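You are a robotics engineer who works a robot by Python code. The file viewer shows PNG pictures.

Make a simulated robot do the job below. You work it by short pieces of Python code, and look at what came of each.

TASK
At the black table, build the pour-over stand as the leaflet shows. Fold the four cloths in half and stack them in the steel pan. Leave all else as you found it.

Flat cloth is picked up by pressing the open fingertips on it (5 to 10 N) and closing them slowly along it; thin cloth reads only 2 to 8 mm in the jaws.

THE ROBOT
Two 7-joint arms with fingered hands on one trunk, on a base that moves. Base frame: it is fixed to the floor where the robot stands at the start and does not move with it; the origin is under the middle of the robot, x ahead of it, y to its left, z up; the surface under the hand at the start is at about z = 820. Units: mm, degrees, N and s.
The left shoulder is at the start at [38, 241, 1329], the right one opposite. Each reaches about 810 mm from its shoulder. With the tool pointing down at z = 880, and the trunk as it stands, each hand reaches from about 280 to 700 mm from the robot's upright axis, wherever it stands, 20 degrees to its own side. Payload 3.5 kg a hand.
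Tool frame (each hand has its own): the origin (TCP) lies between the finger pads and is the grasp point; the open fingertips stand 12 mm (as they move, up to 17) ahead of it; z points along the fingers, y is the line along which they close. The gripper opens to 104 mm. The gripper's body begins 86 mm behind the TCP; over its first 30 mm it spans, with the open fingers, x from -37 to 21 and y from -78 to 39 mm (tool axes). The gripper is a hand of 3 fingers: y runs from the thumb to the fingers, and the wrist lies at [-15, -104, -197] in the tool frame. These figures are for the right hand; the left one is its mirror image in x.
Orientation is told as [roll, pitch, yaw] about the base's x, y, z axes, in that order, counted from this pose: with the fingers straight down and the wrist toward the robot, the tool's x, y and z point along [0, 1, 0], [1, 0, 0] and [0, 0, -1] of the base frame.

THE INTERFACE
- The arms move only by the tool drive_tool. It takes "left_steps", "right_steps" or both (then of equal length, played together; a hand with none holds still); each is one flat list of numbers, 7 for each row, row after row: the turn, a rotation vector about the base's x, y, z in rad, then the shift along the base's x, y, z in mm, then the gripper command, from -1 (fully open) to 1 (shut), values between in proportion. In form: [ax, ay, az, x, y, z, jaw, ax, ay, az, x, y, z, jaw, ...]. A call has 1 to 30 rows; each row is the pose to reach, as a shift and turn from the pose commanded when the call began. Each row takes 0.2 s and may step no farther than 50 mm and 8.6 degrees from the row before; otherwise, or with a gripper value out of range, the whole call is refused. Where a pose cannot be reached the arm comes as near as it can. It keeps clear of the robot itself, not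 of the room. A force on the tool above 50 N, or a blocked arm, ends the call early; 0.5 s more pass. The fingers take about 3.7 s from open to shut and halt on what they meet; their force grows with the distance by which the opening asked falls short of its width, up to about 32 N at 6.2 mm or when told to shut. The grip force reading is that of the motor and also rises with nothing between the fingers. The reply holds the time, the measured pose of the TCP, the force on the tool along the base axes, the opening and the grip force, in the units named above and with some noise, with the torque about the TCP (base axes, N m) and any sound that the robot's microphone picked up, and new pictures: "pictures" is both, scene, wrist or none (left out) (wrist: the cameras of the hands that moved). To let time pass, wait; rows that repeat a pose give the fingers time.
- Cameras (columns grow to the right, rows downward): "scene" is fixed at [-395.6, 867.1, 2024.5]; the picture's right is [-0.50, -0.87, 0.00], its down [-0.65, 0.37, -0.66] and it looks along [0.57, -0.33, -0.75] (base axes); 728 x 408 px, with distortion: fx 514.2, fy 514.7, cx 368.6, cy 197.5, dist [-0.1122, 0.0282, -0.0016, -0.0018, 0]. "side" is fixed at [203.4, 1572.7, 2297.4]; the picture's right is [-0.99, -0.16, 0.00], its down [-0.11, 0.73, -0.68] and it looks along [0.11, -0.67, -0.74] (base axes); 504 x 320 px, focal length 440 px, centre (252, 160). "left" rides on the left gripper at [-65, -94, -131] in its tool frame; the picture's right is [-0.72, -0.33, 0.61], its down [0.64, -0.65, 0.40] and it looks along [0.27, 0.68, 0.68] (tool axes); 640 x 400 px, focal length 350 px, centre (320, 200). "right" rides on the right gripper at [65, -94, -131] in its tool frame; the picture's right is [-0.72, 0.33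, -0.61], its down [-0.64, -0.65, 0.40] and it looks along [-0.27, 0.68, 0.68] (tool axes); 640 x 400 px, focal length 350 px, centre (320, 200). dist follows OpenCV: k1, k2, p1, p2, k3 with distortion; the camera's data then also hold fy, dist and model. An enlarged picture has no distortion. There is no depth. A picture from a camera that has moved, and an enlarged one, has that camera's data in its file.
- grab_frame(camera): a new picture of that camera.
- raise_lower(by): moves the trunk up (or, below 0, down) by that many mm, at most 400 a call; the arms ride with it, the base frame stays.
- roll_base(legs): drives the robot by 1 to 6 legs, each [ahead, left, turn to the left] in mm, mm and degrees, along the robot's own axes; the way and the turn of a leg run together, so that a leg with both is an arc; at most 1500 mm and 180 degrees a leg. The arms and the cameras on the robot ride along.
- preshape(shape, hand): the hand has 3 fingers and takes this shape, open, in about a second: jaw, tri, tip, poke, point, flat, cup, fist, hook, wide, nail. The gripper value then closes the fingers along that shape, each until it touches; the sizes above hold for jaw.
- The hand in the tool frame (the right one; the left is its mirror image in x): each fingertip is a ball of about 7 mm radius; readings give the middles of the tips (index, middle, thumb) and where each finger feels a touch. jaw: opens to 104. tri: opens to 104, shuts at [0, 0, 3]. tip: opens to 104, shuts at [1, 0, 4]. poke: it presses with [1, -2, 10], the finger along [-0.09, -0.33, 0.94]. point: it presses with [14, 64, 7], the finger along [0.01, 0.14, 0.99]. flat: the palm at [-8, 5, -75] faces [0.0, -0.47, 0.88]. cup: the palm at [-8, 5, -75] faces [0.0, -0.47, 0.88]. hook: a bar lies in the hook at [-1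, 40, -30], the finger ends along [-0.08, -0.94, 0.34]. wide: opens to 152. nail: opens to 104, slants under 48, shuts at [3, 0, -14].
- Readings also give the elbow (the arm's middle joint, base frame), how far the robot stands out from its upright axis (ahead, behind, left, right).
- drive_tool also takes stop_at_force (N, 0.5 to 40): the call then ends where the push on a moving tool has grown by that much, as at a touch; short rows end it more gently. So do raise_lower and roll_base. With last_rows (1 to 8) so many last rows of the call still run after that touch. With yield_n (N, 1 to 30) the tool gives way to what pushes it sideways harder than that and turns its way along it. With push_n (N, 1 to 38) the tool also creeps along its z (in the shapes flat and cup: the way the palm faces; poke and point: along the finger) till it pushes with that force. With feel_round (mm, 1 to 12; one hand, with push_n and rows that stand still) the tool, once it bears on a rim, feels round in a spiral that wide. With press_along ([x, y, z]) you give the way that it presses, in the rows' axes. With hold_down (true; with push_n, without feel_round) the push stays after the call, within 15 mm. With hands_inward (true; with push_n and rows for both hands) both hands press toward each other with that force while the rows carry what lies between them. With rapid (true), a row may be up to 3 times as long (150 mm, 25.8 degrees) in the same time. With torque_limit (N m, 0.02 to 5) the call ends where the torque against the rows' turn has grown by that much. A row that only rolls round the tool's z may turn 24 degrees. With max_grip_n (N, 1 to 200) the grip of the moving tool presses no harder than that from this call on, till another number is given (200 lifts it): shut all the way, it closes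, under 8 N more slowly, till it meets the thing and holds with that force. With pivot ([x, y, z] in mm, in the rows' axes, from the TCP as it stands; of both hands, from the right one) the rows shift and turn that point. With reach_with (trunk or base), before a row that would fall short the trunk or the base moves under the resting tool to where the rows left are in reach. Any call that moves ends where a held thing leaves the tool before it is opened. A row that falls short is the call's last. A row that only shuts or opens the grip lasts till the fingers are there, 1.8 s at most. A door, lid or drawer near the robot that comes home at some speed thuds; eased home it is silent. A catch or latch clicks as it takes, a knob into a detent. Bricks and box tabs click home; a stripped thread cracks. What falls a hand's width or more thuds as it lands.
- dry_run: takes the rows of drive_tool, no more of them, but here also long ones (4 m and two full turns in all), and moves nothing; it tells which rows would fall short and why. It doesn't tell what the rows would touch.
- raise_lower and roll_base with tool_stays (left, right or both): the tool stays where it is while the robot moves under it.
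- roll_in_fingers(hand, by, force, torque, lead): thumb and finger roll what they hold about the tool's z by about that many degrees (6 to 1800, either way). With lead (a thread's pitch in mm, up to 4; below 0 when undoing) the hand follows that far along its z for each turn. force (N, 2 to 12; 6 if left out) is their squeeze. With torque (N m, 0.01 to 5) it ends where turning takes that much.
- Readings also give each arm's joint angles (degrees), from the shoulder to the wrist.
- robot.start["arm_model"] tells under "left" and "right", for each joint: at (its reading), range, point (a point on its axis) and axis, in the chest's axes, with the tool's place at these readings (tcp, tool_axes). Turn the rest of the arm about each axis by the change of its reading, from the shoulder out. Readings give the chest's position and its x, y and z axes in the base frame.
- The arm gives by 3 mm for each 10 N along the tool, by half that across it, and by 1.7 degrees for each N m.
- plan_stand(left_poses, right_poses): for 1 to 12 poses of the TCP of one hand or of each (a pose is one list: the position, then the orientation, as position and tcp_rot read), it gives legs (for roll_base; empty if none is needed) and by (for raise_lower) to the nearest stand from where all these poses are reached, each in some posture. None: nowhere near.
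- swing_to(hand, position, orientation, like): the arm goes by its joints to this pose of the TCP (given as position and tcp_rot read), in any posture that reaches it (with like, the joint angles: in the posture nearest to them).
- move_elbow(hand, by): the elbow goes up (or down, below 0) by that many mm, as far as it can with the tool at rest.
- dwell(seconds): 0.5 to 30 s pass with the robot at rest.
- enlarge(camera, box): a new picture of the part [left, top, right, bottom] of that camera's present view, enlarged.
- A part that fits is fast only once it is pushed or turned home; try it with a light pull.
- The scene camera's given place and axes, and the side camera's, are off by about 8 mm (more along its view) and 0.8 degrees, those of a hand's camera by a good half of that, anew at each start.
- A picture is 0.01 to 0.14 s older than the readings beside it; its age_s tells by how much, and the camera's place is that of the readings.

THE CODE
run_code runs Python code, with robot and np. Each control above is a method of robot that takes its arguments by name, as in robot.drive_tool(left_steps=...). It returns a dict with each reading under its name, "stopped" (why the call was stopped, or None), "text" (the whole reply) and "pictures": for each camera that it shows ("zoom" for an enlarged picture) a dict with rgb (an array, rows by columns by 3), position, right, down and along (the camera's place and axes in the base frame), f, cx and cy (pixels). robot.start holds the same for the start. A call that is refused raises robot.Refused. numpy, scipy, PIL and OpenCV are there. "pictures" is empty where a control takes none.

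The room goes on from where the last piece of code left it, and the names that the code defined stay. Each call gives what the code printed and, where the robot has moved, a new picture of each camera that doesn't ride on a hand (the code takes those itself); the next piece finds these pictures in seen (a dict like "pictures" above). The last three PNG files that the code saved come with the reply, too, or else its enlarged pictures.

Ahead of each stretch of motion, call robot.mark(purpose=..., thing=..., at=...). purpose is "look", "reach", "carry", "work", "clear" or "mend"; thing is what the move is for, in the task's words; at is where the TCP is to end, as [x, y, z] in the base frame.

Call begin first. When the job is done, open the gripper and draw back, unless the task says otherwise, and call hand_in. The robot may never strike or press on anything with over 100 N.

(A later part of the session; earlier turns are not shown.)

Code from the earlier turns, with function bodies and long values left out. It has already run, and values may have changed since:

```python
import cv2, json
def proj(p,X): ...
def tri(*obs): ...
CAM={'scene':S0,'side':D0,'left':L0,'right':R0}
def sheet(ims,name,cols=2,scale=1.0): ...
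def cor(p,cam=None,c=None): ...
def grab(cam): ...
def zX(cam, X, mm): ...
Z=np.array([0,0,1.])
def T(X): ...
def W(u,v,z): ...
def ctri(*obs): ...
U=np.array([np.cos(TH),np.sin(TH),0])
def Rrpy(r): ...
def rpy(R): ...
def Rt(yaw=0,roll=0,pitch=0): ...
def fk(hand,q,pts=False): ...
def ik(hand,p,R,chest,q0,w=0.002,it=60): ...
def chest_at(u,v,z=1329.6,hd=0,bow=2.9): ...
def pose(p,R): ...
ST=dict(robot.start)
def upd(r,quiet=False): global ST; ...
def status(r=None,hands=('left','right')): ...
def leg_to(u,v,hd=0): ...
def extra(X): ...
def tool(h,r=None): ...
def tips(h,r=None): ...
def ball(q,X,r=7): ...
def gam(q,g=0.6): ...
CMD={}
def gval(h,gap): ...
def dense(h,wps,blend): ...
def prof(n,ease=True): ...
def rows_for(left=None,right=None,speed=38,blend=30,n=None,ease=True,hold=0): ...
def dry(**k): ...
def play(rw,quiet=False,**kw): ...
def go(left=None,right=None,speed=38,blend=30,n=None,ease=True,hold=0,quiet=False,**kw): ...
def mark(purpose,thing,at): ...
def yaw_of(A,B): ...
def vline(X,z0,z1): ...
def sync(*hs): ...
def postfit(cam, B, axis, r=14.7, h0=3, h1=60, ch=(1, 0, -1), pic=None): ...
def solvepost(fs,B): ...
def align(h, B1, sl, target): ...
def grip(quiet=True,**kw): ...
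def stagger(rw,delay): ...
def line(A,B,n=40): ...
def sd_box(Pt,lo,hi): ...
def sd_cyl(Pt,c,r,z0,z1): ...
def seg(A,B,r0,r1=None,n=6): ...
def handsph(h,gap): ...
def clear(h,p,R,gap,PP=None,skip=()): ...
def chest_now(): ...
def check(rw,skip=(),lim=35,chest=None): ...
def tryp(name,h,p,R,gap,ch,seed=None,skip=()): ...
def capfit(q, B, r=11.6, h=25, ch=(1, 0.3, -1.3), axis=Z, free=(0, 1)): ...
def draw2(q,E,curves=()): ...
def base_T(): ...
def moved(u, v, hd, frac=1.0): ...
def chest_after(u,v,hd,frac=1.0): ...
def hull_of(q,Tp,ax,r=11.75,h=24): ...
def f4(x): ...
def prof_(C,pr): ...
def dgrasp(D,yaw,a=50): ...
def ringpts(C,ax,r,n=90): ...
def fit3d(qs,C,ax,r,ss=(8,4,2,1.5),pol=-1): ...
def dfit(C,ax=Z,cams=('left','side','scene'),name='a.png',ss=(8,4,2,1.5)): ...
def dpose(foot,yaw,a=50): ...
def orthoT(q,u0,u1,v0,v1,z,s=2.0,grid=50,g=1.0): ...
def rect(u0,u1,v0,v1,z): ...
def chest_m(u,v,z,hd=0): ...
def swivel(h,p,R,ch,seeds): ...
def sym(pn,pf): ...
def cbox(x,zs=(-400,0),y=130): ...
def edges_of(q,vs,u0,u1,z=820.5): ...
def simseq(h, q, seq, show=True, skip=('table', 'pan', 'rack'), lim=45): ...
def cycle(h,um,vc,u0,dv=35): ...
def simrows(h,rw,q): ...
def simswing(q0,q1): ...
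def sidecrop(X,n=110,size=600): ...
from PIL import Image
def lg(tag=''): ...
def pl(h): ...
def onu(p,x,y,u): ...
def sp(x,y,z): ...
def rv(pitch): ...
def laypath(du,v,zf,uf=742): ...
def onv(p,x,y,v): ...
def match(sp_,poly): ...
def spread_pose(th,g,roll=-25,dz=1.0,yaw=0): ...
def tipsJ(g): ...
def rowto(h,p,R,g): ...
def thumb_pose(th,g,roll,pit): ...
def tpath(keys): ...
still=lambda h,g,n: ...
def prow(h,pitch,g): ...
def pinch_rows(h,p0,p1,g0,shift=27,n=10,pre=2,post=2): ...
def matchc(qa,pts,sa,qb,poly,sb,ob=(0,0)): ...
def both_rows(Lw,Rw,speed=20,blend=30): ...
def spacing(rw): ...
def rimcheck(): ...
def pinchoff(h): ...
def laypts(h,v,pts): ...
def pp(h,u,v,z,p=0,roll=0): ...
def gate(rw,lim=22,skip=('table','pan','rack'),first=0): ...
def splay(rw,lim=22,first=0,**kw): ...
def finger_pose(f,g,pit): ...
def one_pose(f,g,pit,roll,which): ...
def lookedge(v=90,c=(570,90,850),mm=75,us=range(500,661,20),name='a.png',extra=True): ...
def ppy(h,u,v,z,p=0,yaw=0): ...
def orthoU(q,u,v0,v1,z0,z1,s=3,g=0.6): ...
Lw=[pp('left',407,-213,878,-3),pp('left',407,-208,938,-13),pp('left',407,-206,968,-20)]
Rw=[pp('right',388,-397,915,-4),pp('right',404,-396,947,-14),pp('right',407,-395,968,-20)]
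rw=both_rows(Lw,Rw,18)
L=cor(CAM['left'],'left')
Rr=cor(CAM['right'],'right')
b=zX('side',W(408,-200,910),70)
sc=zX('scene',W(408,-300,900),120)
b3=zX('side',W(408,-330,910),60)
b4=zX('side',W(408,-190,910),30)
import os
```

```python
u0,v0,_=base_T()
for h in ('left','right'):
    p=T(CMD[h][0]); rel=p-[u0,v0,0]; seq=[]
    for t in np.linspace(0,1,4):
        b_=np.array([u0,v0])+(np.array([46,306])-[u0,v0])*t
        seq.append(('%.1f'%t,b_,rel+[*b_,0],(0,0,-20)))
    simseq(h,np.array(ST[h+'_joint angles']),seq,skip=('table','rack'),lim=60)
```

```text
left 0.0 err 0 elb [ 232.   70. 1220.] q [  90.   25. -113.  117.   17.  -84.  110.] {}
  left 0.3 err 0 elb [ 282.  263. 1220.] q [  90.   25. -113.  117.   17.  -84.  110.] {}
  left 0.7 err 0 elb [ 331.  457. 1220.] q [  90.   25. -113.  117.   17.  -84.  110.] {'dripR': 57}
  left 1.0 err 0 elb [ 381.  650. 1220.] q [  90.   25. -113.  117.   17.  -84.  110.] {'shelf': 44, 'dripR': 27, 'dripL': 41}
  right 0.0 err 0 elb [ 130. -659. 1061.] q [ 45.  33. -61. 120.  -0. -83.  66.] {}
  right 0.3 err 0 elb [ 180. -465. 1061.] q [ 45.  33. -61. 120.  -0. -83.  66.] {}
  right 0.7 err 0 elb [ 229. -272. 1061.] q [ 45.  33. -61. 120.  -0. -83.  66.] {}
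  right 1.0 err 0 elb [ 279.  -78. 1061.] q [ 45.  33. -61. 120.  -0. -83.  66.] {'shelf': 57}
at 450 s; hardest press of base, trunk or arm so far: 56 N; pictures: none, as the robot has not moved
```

```python
mark('carry','blue cloth',W(745,381,858))
r=robot.roll_base(legs=[leg_to(46,308)]); upd(r); sync(); status(); print(base_T())
for c in ('left','right','scene','side'): grab(c)
L=cor(CAM['left'],'left'); Rr=cor(CAM['right'],'right')
sc=zX('scene',W(555,190,900),80)
sheet([gam(CAM['left'],0.7),gam(CAM['right'],0.7),gam(sc,0.7),zX('side',W(560,290,900),150)],'a.png',2,1.3)
```

```text
t=453.4 stopped: None base [-20.1, 311.3, 11.0] chest [13.2, 315.6, 1257.9]
  left T [550.4 369.9 968.4] rpy [  0.3 -19.7  -0.8] F [-0.2 -0.8  1.3] gap 4.7 gf 22.3 elb [ 379.   646.4 1221. ] q [  90.   24. -112.  115.   18.  -82.  109.]
  right T [559.2 181.  971.4] rpy [  0.  -20.   -0.4] F [-0.8 -0.5  0.6] gap 0.0 gf 22.0 elb [ 275.6  -80.6 1062. ] q [ 45.  34. -60. 119.   0. -82.  66.]
  ! hardest press of base, trunk or arm so far: 56 N | stops so far: 1
t=453.4 stopped: None base [-20.1, 311.3, 11.0] chest [13.2, 315.6, 1257.9]
  left T [550.4 369.9 968.4] rpy [  0.3 -19.7  -0.8] F [-0.2 -0.8  1.3] gap 4.7 gf 22.3 elb [ 379.   646.4 1221. ] q [  90.   24. -112.  115.   18.  -82.  109.]
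  right T [559.2 181.  971.4] rpy [  0.  -20.   -0.4] F [-0.8 -0.5  0.6] gap 0.0 gf 22.0 elb [ 275.6  -80.6 1062. ] q [ 45.  34. -60. 119.   0. -82.  66.]
  ! hardest press of base, trunk or arm so far: 56 N | stops so far: 1
(np.float64(41.287680065908845), np.float64(309.2038607048352), -0.3000000000000007)
at 454 s; hardest press of base, trunk or arm so far: 56 N; pictures: scene, side, a.png
```

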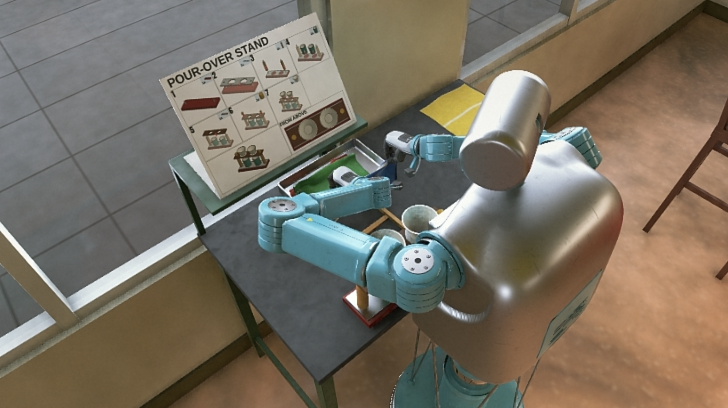

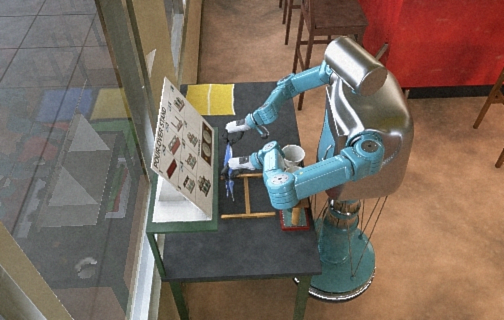

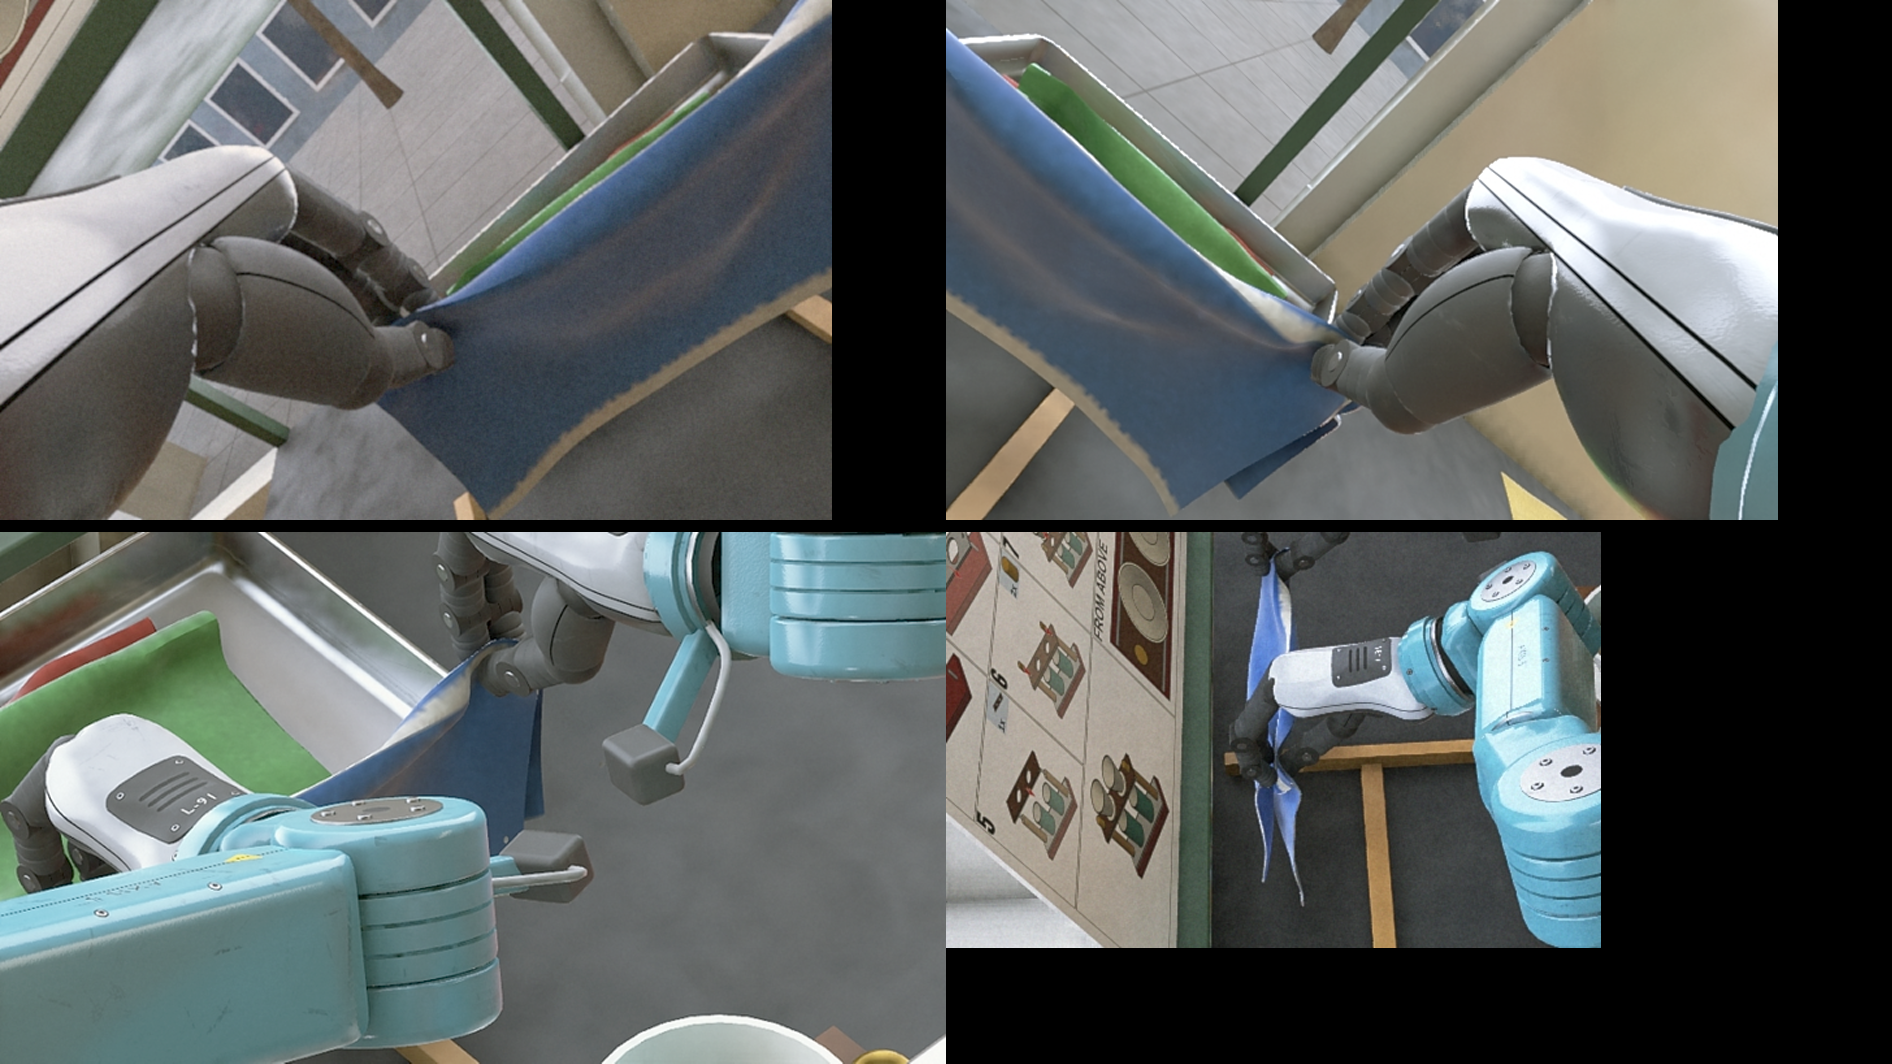

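```python
r_=tri((sc,544/1.3,(812-532)/1.3),(Rr,(1242-946)/1.3,499/1.3)); print('far right',T(r_[0]).round(),r_[1])
r_=tri((sc,522/1.3,(845-532)/1.3),(Rr,(1179-946)/1.3,509/1.3)); print('near right (guess)',T(r_[0]).round(),r_[1])
b=zX('side',W(560,290,900),150)
r_=tri((b,(1302-946)/1.3,(905-532)/1.3),(L,486/1.3,517/1.3)); print('near left',T(r_[0]).round(),r_[1])
z=zX('scene',W(550,165,870),25); im=cv2.resize(gam(z,0.6),None,fx=2,fy=2,interpolation=cv2.INTER_CUBIC)
for u in range(535,570,5):
    X=onu(Rr,(1179-946)/1.3,509/1.3,u); q=proj(z,X)*2; cv2.drawMarker(im,(int(q[0]),int(q[1])),(255,0,255),cv2.MARKER_CROSS,7,1); cv2.putText(im,'%d %d %d'%tuple(T(X).round()),(int(q[0])+4,int(q[1])),0,0.4,(255,0,255),1)
Image.fromarray(im).save('e.png')
```

```text
far right [551. 155. 871.] [0.4, 0.4]
near right (guess) [523. 190. 896.] [3.5, 3.5]
near left [543. 420. 875.] [1.4, 1.4]
at 454 s; hardest press of base, trunk or arm so far: 56 N; pictures: e.png
```

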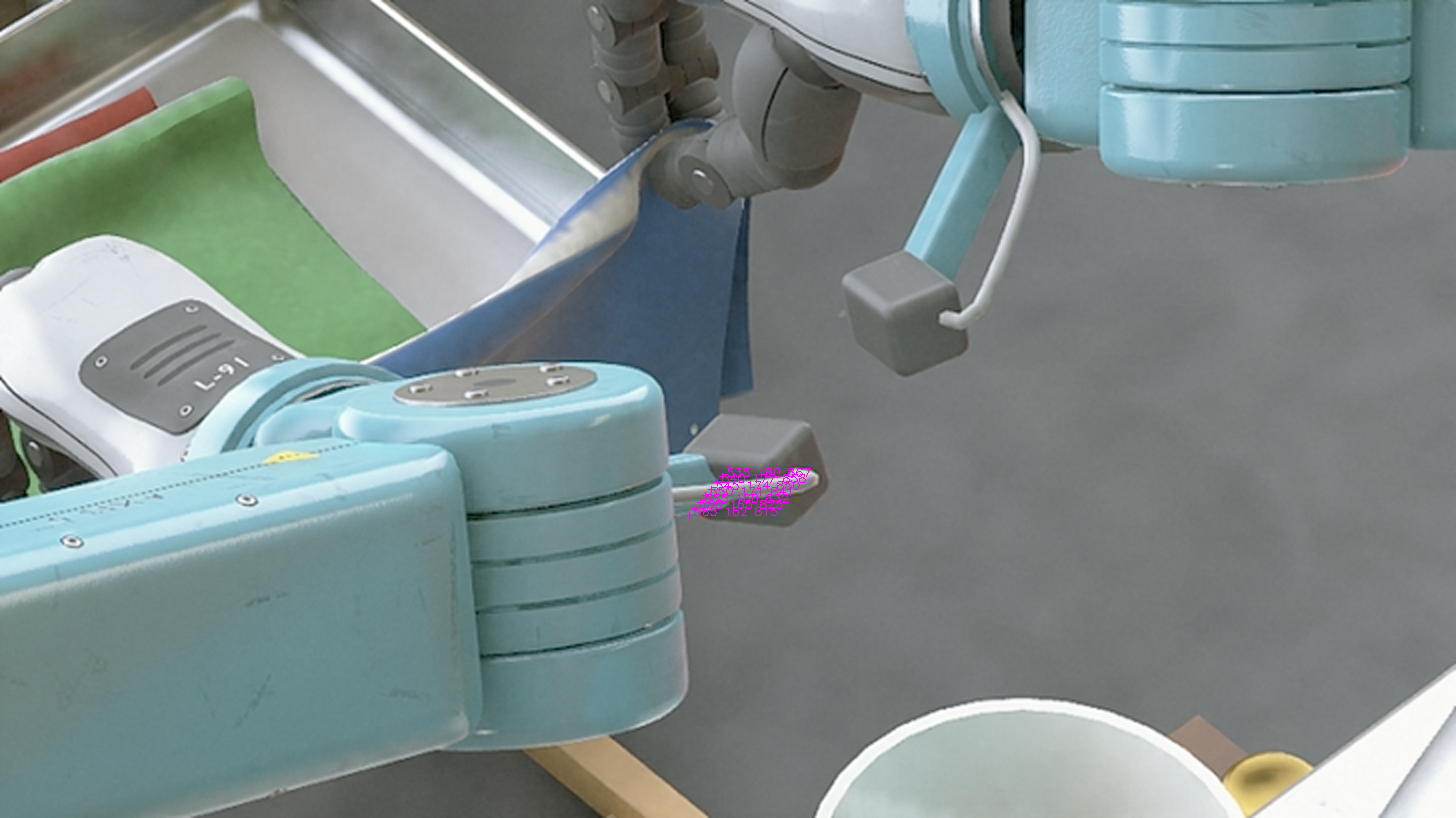

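```python
Lw=laypts('left',372,[(600,947,-28),(640,926,-28),(690,897,-27),(725,878,-26),(739,862,-25)])
Rw=laypts('right',184,[(603,947,-28),(645,926,-28),(698,895,-27),(738,874,-26),(749,858,-25)])
rw=both_rows(Lw,Rw,16); print(spacing(rw))
splay(rw,lim=20)
for c in ('left','right','scene'): grab(c)
a=zX('scene',W(690,280,840),110)
sheet([orthoT(a,600,810,110,450,832,3.5,g=0.8)],'a.png',1,1)
sheet([gam(CAM['left'],0.7),gam(CAM['right'],0.7),gam(a,0.8)],'b.png',2,1.2)
```

```text
[189, 189, 189, 188, 188, 189, 189, 189, 189, 189, 189, 189, 189, 189, 189, 189]
gate left 16 rows {'shelf': 37, 'dripR': 38, 'dripL': 27} elbow [ 377.  544. 1146.]
gate right 16 rows {'shelfpost': 45} elbow [ 338.   42. 1078.]
t=457.5 stopped: None base [-20.1, 311.5, 11.0] chest [13.3, 315.4, 1257.5]
  left T [732.2 372.4 861.6] rpy [  0.  -25.   -0.1] F [-0.5 -0.9  2.1] gap 4.7 gf 21.4 elb [ 376.4  546.8 1143. ] q [  76.    5. -114.   50.    8.  -42.  108.]
  right T [752.  184.4 861.8] rpy [  0.  -25.2  -0.1] F [-1.  -0.4  0.9] gap 0.0 gf 21.9 elb [ 336.9   42.8 1075. ] q [ 56.   9. -61.  47. -10. -34.  70.]
  ! left joints allow a turn about the tool's z of: [60.0, -30.0] | right joints allow a turn about the tool's z of: [40.0, -30.0] | hardest press of base, trunk or arm so far: 56 N | stops so far: 1
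at 458 s; hardest press of base, trunk or arm so far: 56 N; pictures: scene, side, a.png, b.png
```

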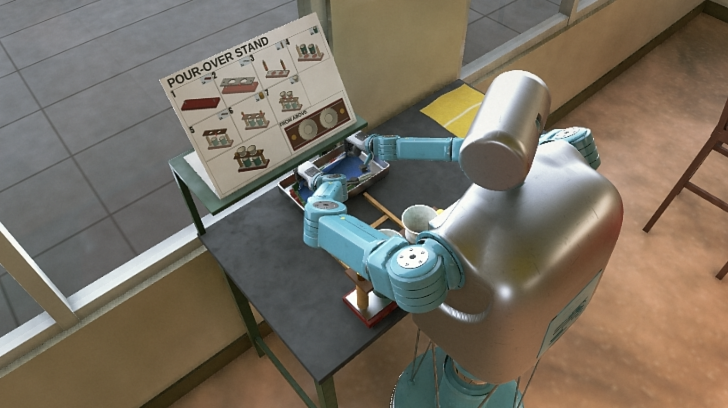

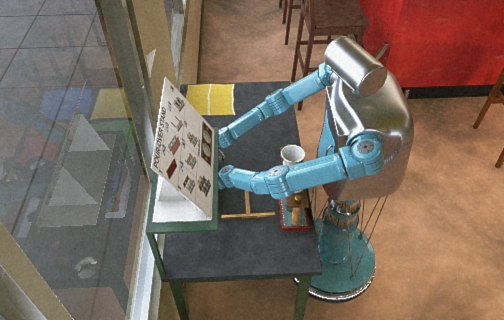

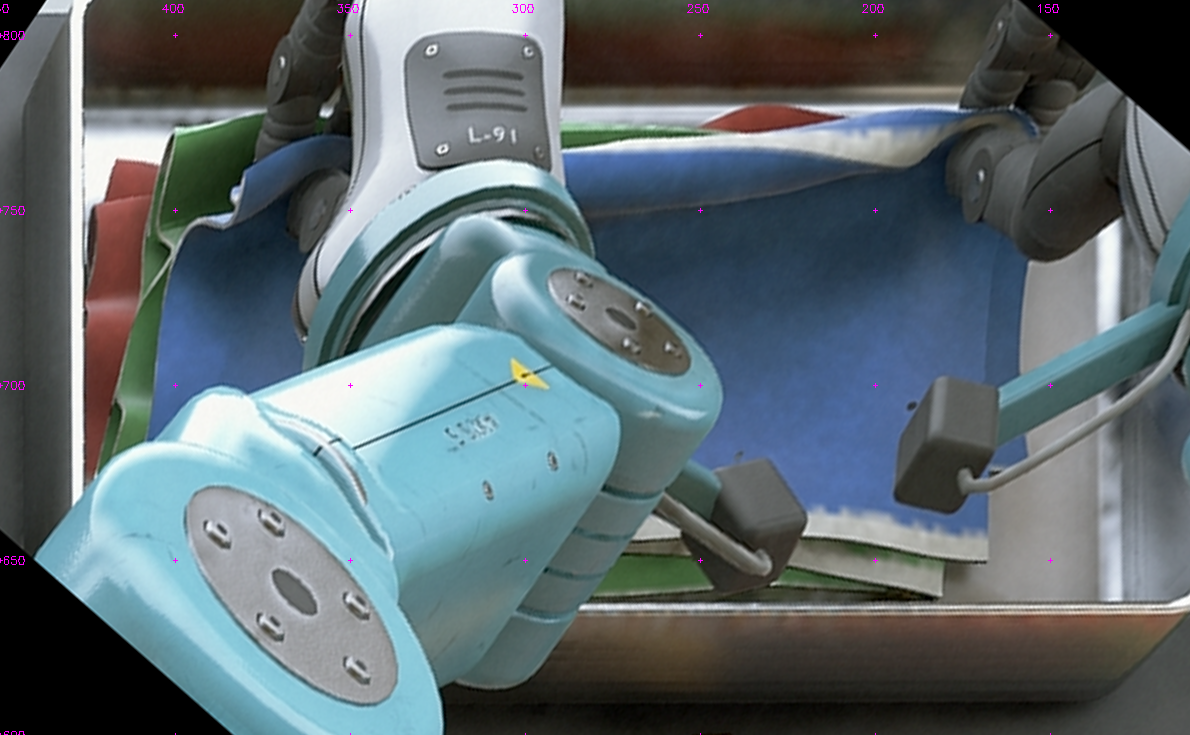

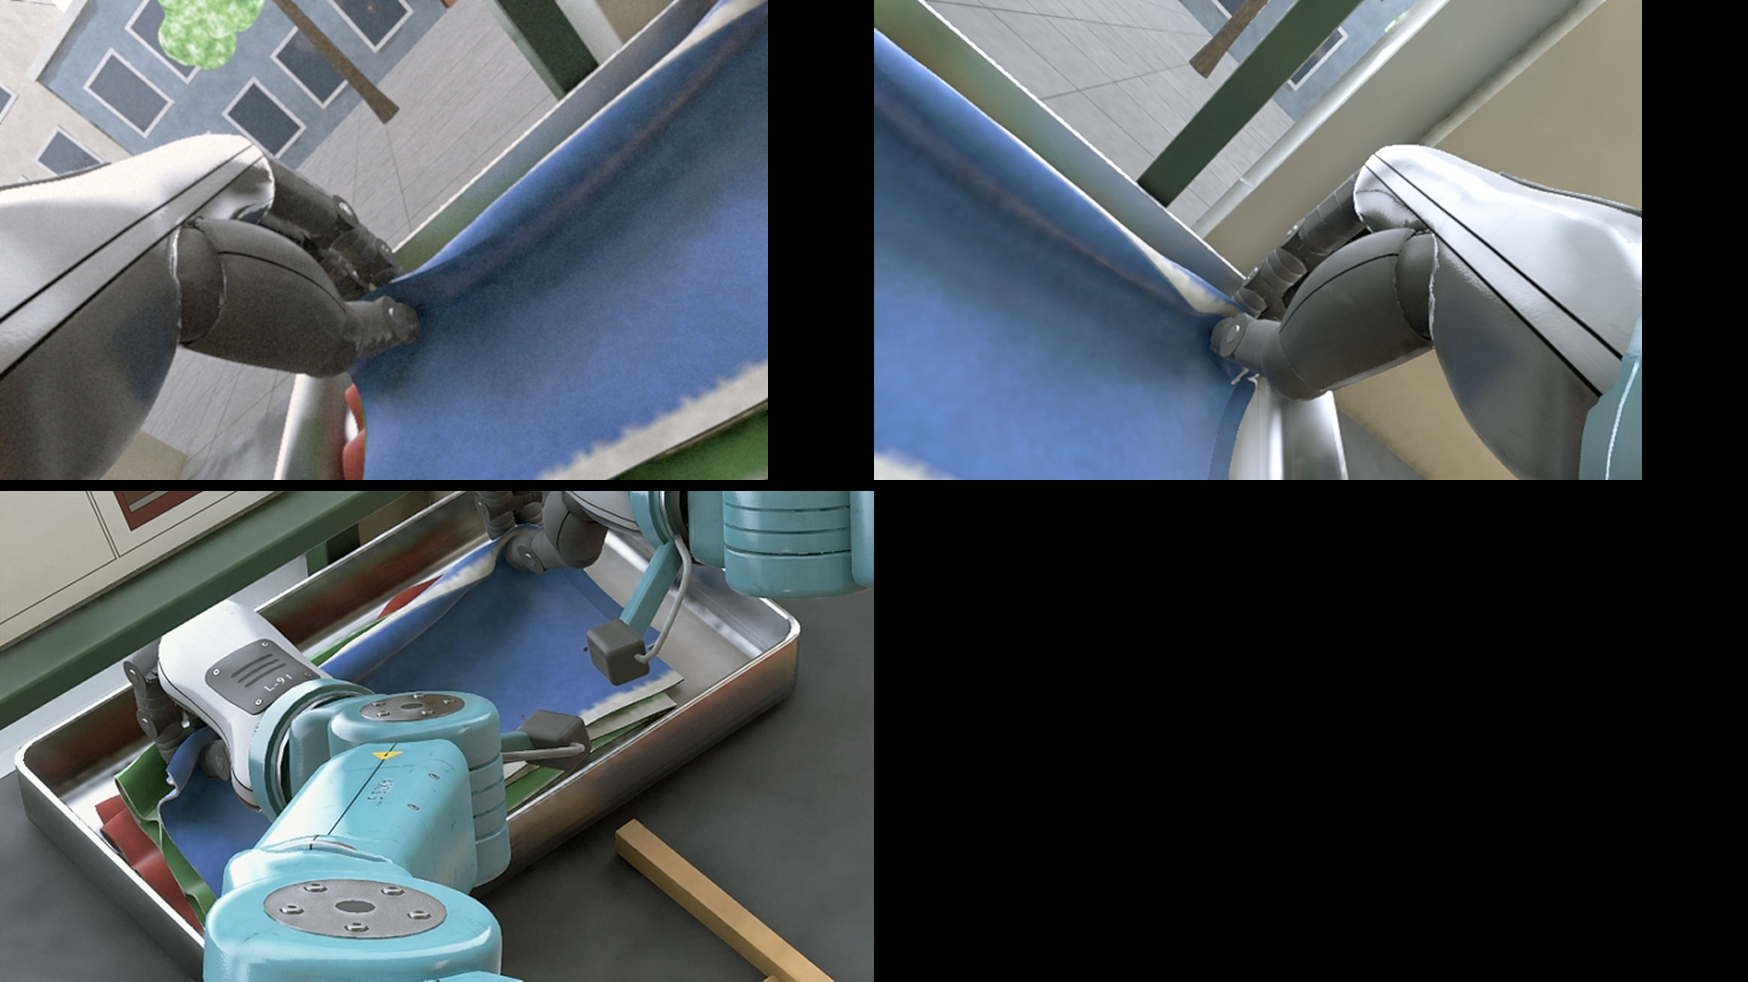

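```python
mark('carry','blue cloth',W(750,184,846))
rw=both_rows(laypts('left',372,[(743,848,-25)]),laypts('right',184,[(751,845,-27)]),5,blend=4)
splay(rw,lim=15); pl('left'); pl('right')
mark('work','blue cloth',W(770,184,858))
grip(right=22); pl('right')
for c in ('left','right','scene'): grab(c)
a=zX('scene',W(715,200,840),55)
sheet([gam(CAM['left'],0.7),gam(CAM['right'],0.7),gam(a,0.8),gam(zX('scene',W(725,385,845),50),0.8)],'b.png',2,1.2)
```

```text
gate left 5 rows {} elbow [ 371.  532. 1132.]
gate right 5 rows {'shelfpost': 44} elbow [ 334.   53. 1070.]
t=459.0 stopped: None base [-20.1, 311.5, 11.0] chest [13.1, 315.4, 1257.5]
  left T [736.4 372.6 847.9] rpy [ -0.1 -25.2   0. ] F [-0.4 -1.   3.4] gap 4.7 gf 22.0 elb [ 370.6  532.7 1131. ] q [  73.    2. -114.   43.    7.  -38.  108.]
  right T [753.7 185.  848.6] rpy [  0.1 -26.9   0. ] F [-1.1 -0.7  1.5] gap 0.0 gf 21.9 elb [ 334.2   54.6 1071. ] q [ 55.   7. -60.  42. -18. -30.  76.]
  ! left joints allow a turn about the tool's z of: [60.0, -30.0] | right joints allow a turn about the tool's z of: [30.0, -50.0] | hardest press of base, trunk or arm so far: 56 N | stops so far: 1
left gap 4.7 gf 22.0 tips [[-5.8, 14.0, 2.5], [11.6, 12.1, 3.3], [-0.6, -0.5, 2.5]] world [[750.1184398020918, 366.82629474637855, 851.6080053739323], [748.7528216862074, 384.2248719819771, 850.0476857469063], [737.0023117896454, 372.0262868263277, 845.4259937005701]] F [-0.4 -1.   3.4] tq [152.9 255.  120. ]
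right gap 0.0 gf 21.9 tips [[2.1, 5.8, 3.0], [-10.5, -2.2, 2.8], [2.8, -8.6, 0.8]] world [[760.1899275701489, 187.11456674066454, 848.5520014070503], [752.975010083126, 174.51423686588393, 845.0912713248043], [746.3521355463697, 187.81072595209884, 843.9999827055326]] F [-1.1 -0.7  1.5] tq [ 84.3  13.7 100. ]
grip {'right': (22.0, 0.0, None)} t 460.0
right gap 22.0 gf 0.0 tips [[5.4, 18.6, 4.1], [-11.8, 18.6, 4.1], [-0.1, -19.2, 2.4]] world [[772.1588797728026, 190.20076402954726, 853.3673262802215], [772.1724617034708, 173.00079022663868, 853.3405548323905], [737.6841383785862, 184.6978053483021, 837.7727871220927]] F [-0.8 -1.   1.4] tq [ 84.3  13.7 110. ]
at 460 s; hardest press of base, trunk or arm so far: 56 N; pictures: scene, side, b.png
```

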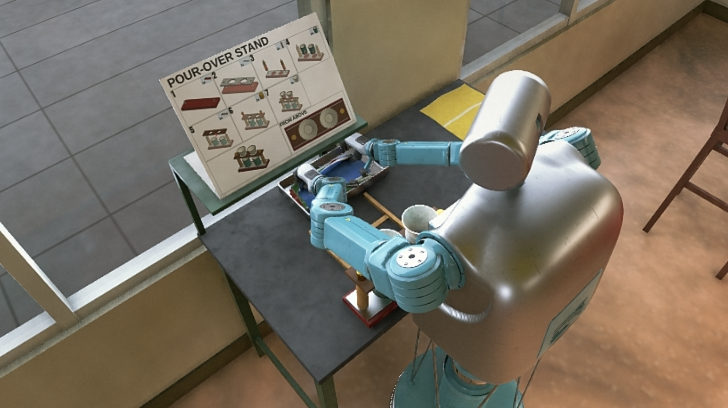

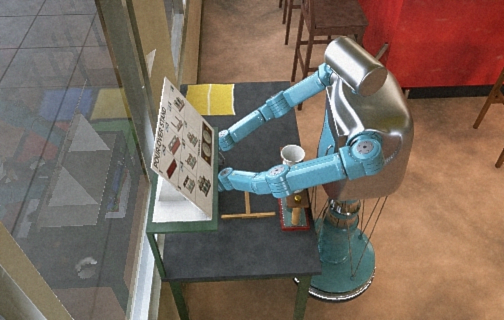

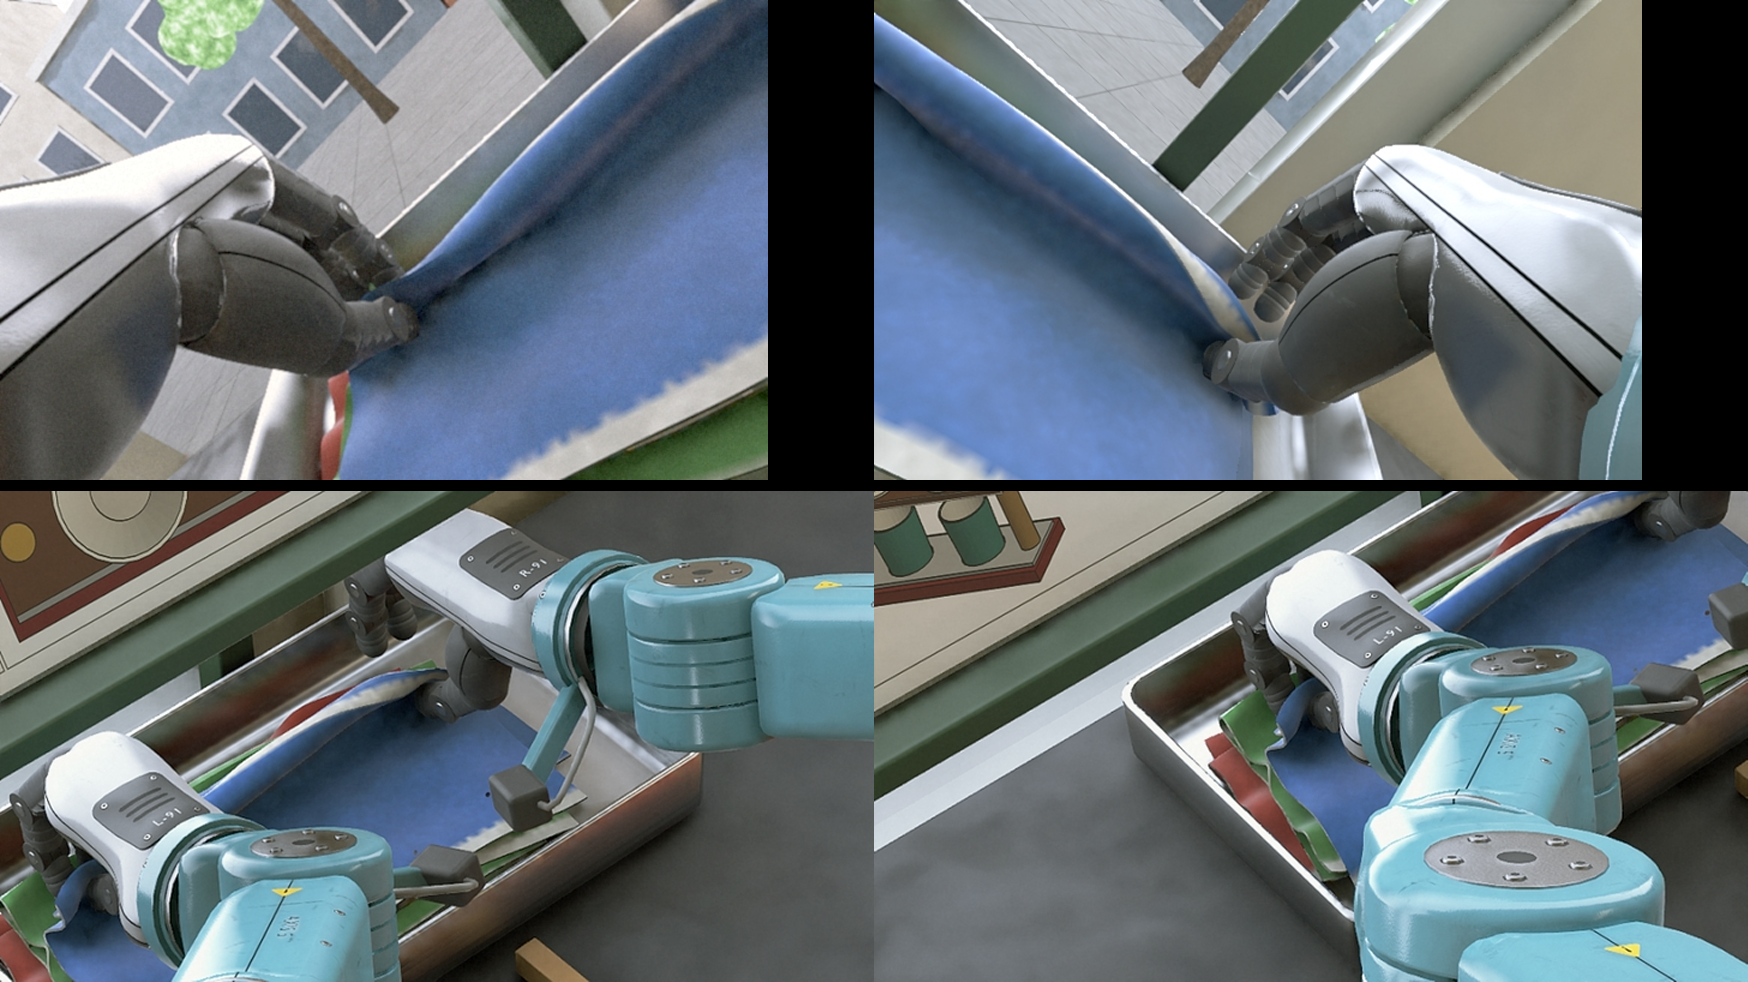

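```python
def rthumb(u,v,z,p,g=22):
    t=np.array(ST['right_fingertips'][2]); R=Rt(0,0,p); return (W(u,v,z)-R@t,R,g)
rw=rows_for(right=[rthumb(745,185,841,-32),rthumb(752,185,845,-36)],speed=3.5,blend=4)
check(rw,lim=30)
splay(rw,lim=12); pl('right')
for c in ('right','scene'): grab(c)
a=zX('scene',W(715,200,840),55)
sheet([gam(CAM['right'],0.7),orthoT(a,620,800,130,300,830,3.2,g=0.8),gam(a,0.8)],'b.png',2,1.2)
```

```text
check right 16 rows, ik err 0 {'table': (9, 0), 'pan': (-1, 15)} elbow [ 329.3   66.2 1064.4] q [ 53.   5. -58.  37. -45. -27.  98.]
gate right 16 rows {'wall': 30, 'shelfpost': 35} elbow [ 329.   66. 1064.]
t=463.3 stopped: None base [-20.1, 311.5, 11.0] chest [13.2, 315.5, 1257.5]
  right T [766.  185.9 858. ] rpy [  0.  -35.7   0.1] F [-1.5 -1.   0.8] gap 23.4 gf 0.0 elb [ 329.5   66.7 1064. ] q [ 53.   4. -57.  37. -44. -27.  96.]
  ! right joints allow a turn about the tool's z of: [30.0, -50.0] | hardest press of base, trunk or arm so far: 56 N | stops so far: 1
right gap 23.4 gf 0.0 tips [[5.4, 18.6, 4.1], [-11.8, 18.6, 4.1], [-0.1, -19.2, 2.4]] world [[783.4656159531858, 191.34413347223511, 865.5243240709674], [783.4956356010791, 174.14415966932654, 865.5243240709674], [751.7864861481382, 185.78883452717736, 844.8470082774222]] F [-1.5 -1.   0.8] tq [ 80.4  -5.9 100. ]
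at 463 s; hardest press of base, trunk or arm so far: 56 N; pictures: scene, side, b.png
```

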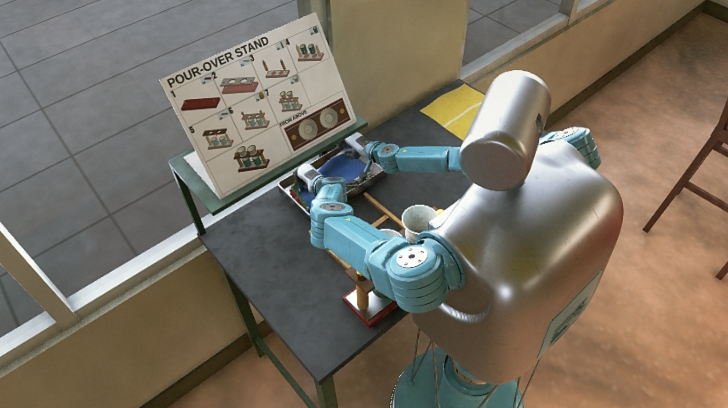

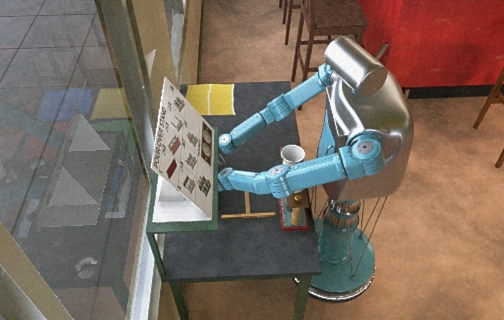

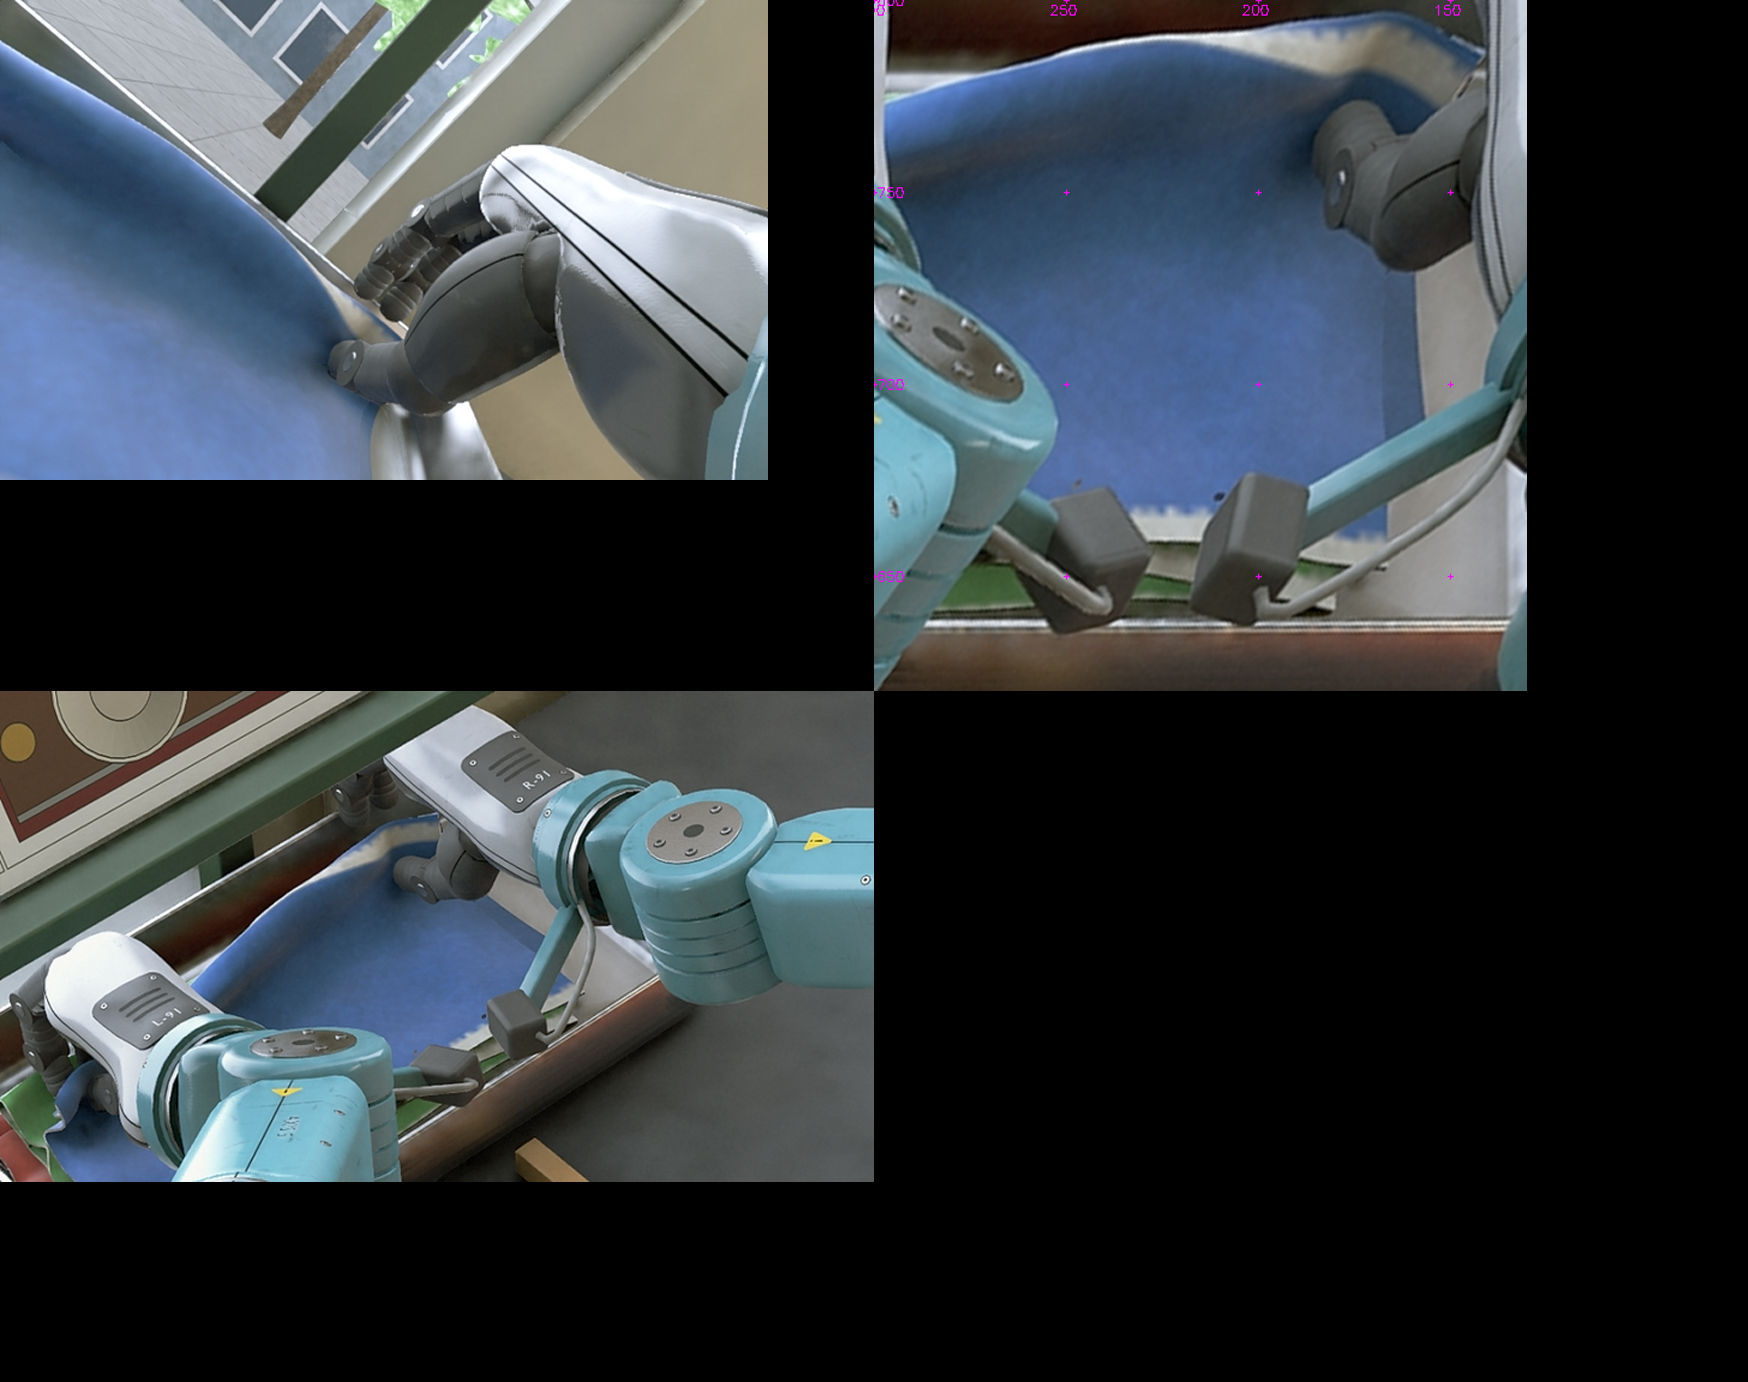

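```python
mark('clear','blue cloth',W(756,372,862))
pL=CMD['left'][0]; R_=Rt(0,0,-25); pR,RR=CMD['right']
rowsL=[rowto('left',pL+U*(2.5*i)+Z*(0.6*i),R_,20) for i in range(1,5)]+[rowto('left',pL+U*(10+2.5*i)+Z*(2.4+i*i*0.7),Rt(0,0,-25-i),20) for i in range(1,5)]
rowsR=[rowto('right',pR+U*(-0.8*i)+Z*(1.6*i),RR,22) for i in range(1,9)]
rw={'left':np.array(rowsL),'right':np.array(rowsR)}; check(rw,lim=20)
splay(rw,lim=15); pl('left')
for c in ('left','right','scene'): grab(c)
a=zX('scene',W(690,280,840),110)
sheet([gam(CAM['left'],0.7),gam(CAM['right'],0.7),gam(a,0.8)],'b.png',2,1.2)
```

```text
check left 8 rows, ik err 0 {'table': (10, 0), 'pan': (6, 0)} elbow [ 368.2  517.2 1128.3] q [  72.   -1. -114.   36.    2.  -36.  112.]
check right 8 rows, ik err 0 {'table': (19, 0), 'pan': (0, 0)} elbow [ 323.8   48.1 1058.5] q [ 52.   8. -57.  46. -38. -31.  90.]
gate left 8 rows {'wall': 41, 'dripL': 48} elbow [ 368.  517. 1128.]
gate right 8 rows {'wall': 31, 'shelfpost': 35} elbow [ 324.   48. 1059.]
t=465.5 stopped: None base [-20.1, 311.5, 11.0] chest [13.1, 315.4, 1257.9]
  left T [756.2 372.3 860.6] rpy [ -0.1 -28.9  -0.1] F [-0.5 -1.2  2.3] gap 19.4 gf 0.0 elb [ 367.4  517.  1127. ] q [  72.   -1. -113.   35.    2.  -35.  111.]
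  right T [759.5 185.9 871.1] rpy [  0.  -35.7   0.1] F [-1.3 -1.   0.6] gap 23.4 gf 0.1 elb [ 325.5   47.1 1062. ] q [ 52.   8. -60.  46. -36. -31.  90.]
  ! left joints allow a turn about the tool's z of: [50.0, -20.0] | right joints allow a turn about the tool's z of: [40.0, -70.0] | hardest press of base, trunk or arm so far: 56 N | stops so far: 1
left gap 19.4 gf 0.0 tips [[-6.3, 17.6, 4.6], [11.8, 17.0, 3.8], [-0.2, -18.6, 2.4]] world [[773.8330374212952, 366.00113980082193, 865.0882654851222], [772.9679946900418, 384.10404585155743, 865.4710102974336], [741.0938502567858, 372.1621202481401, 849.5101416014516]] F [-0.5 -1.2  2.3] tq [139.2 288.3 130. ]
at 466 s; hardest press of base, trunk or arm so far: 56 N; pictures: scene, side, b.png
```

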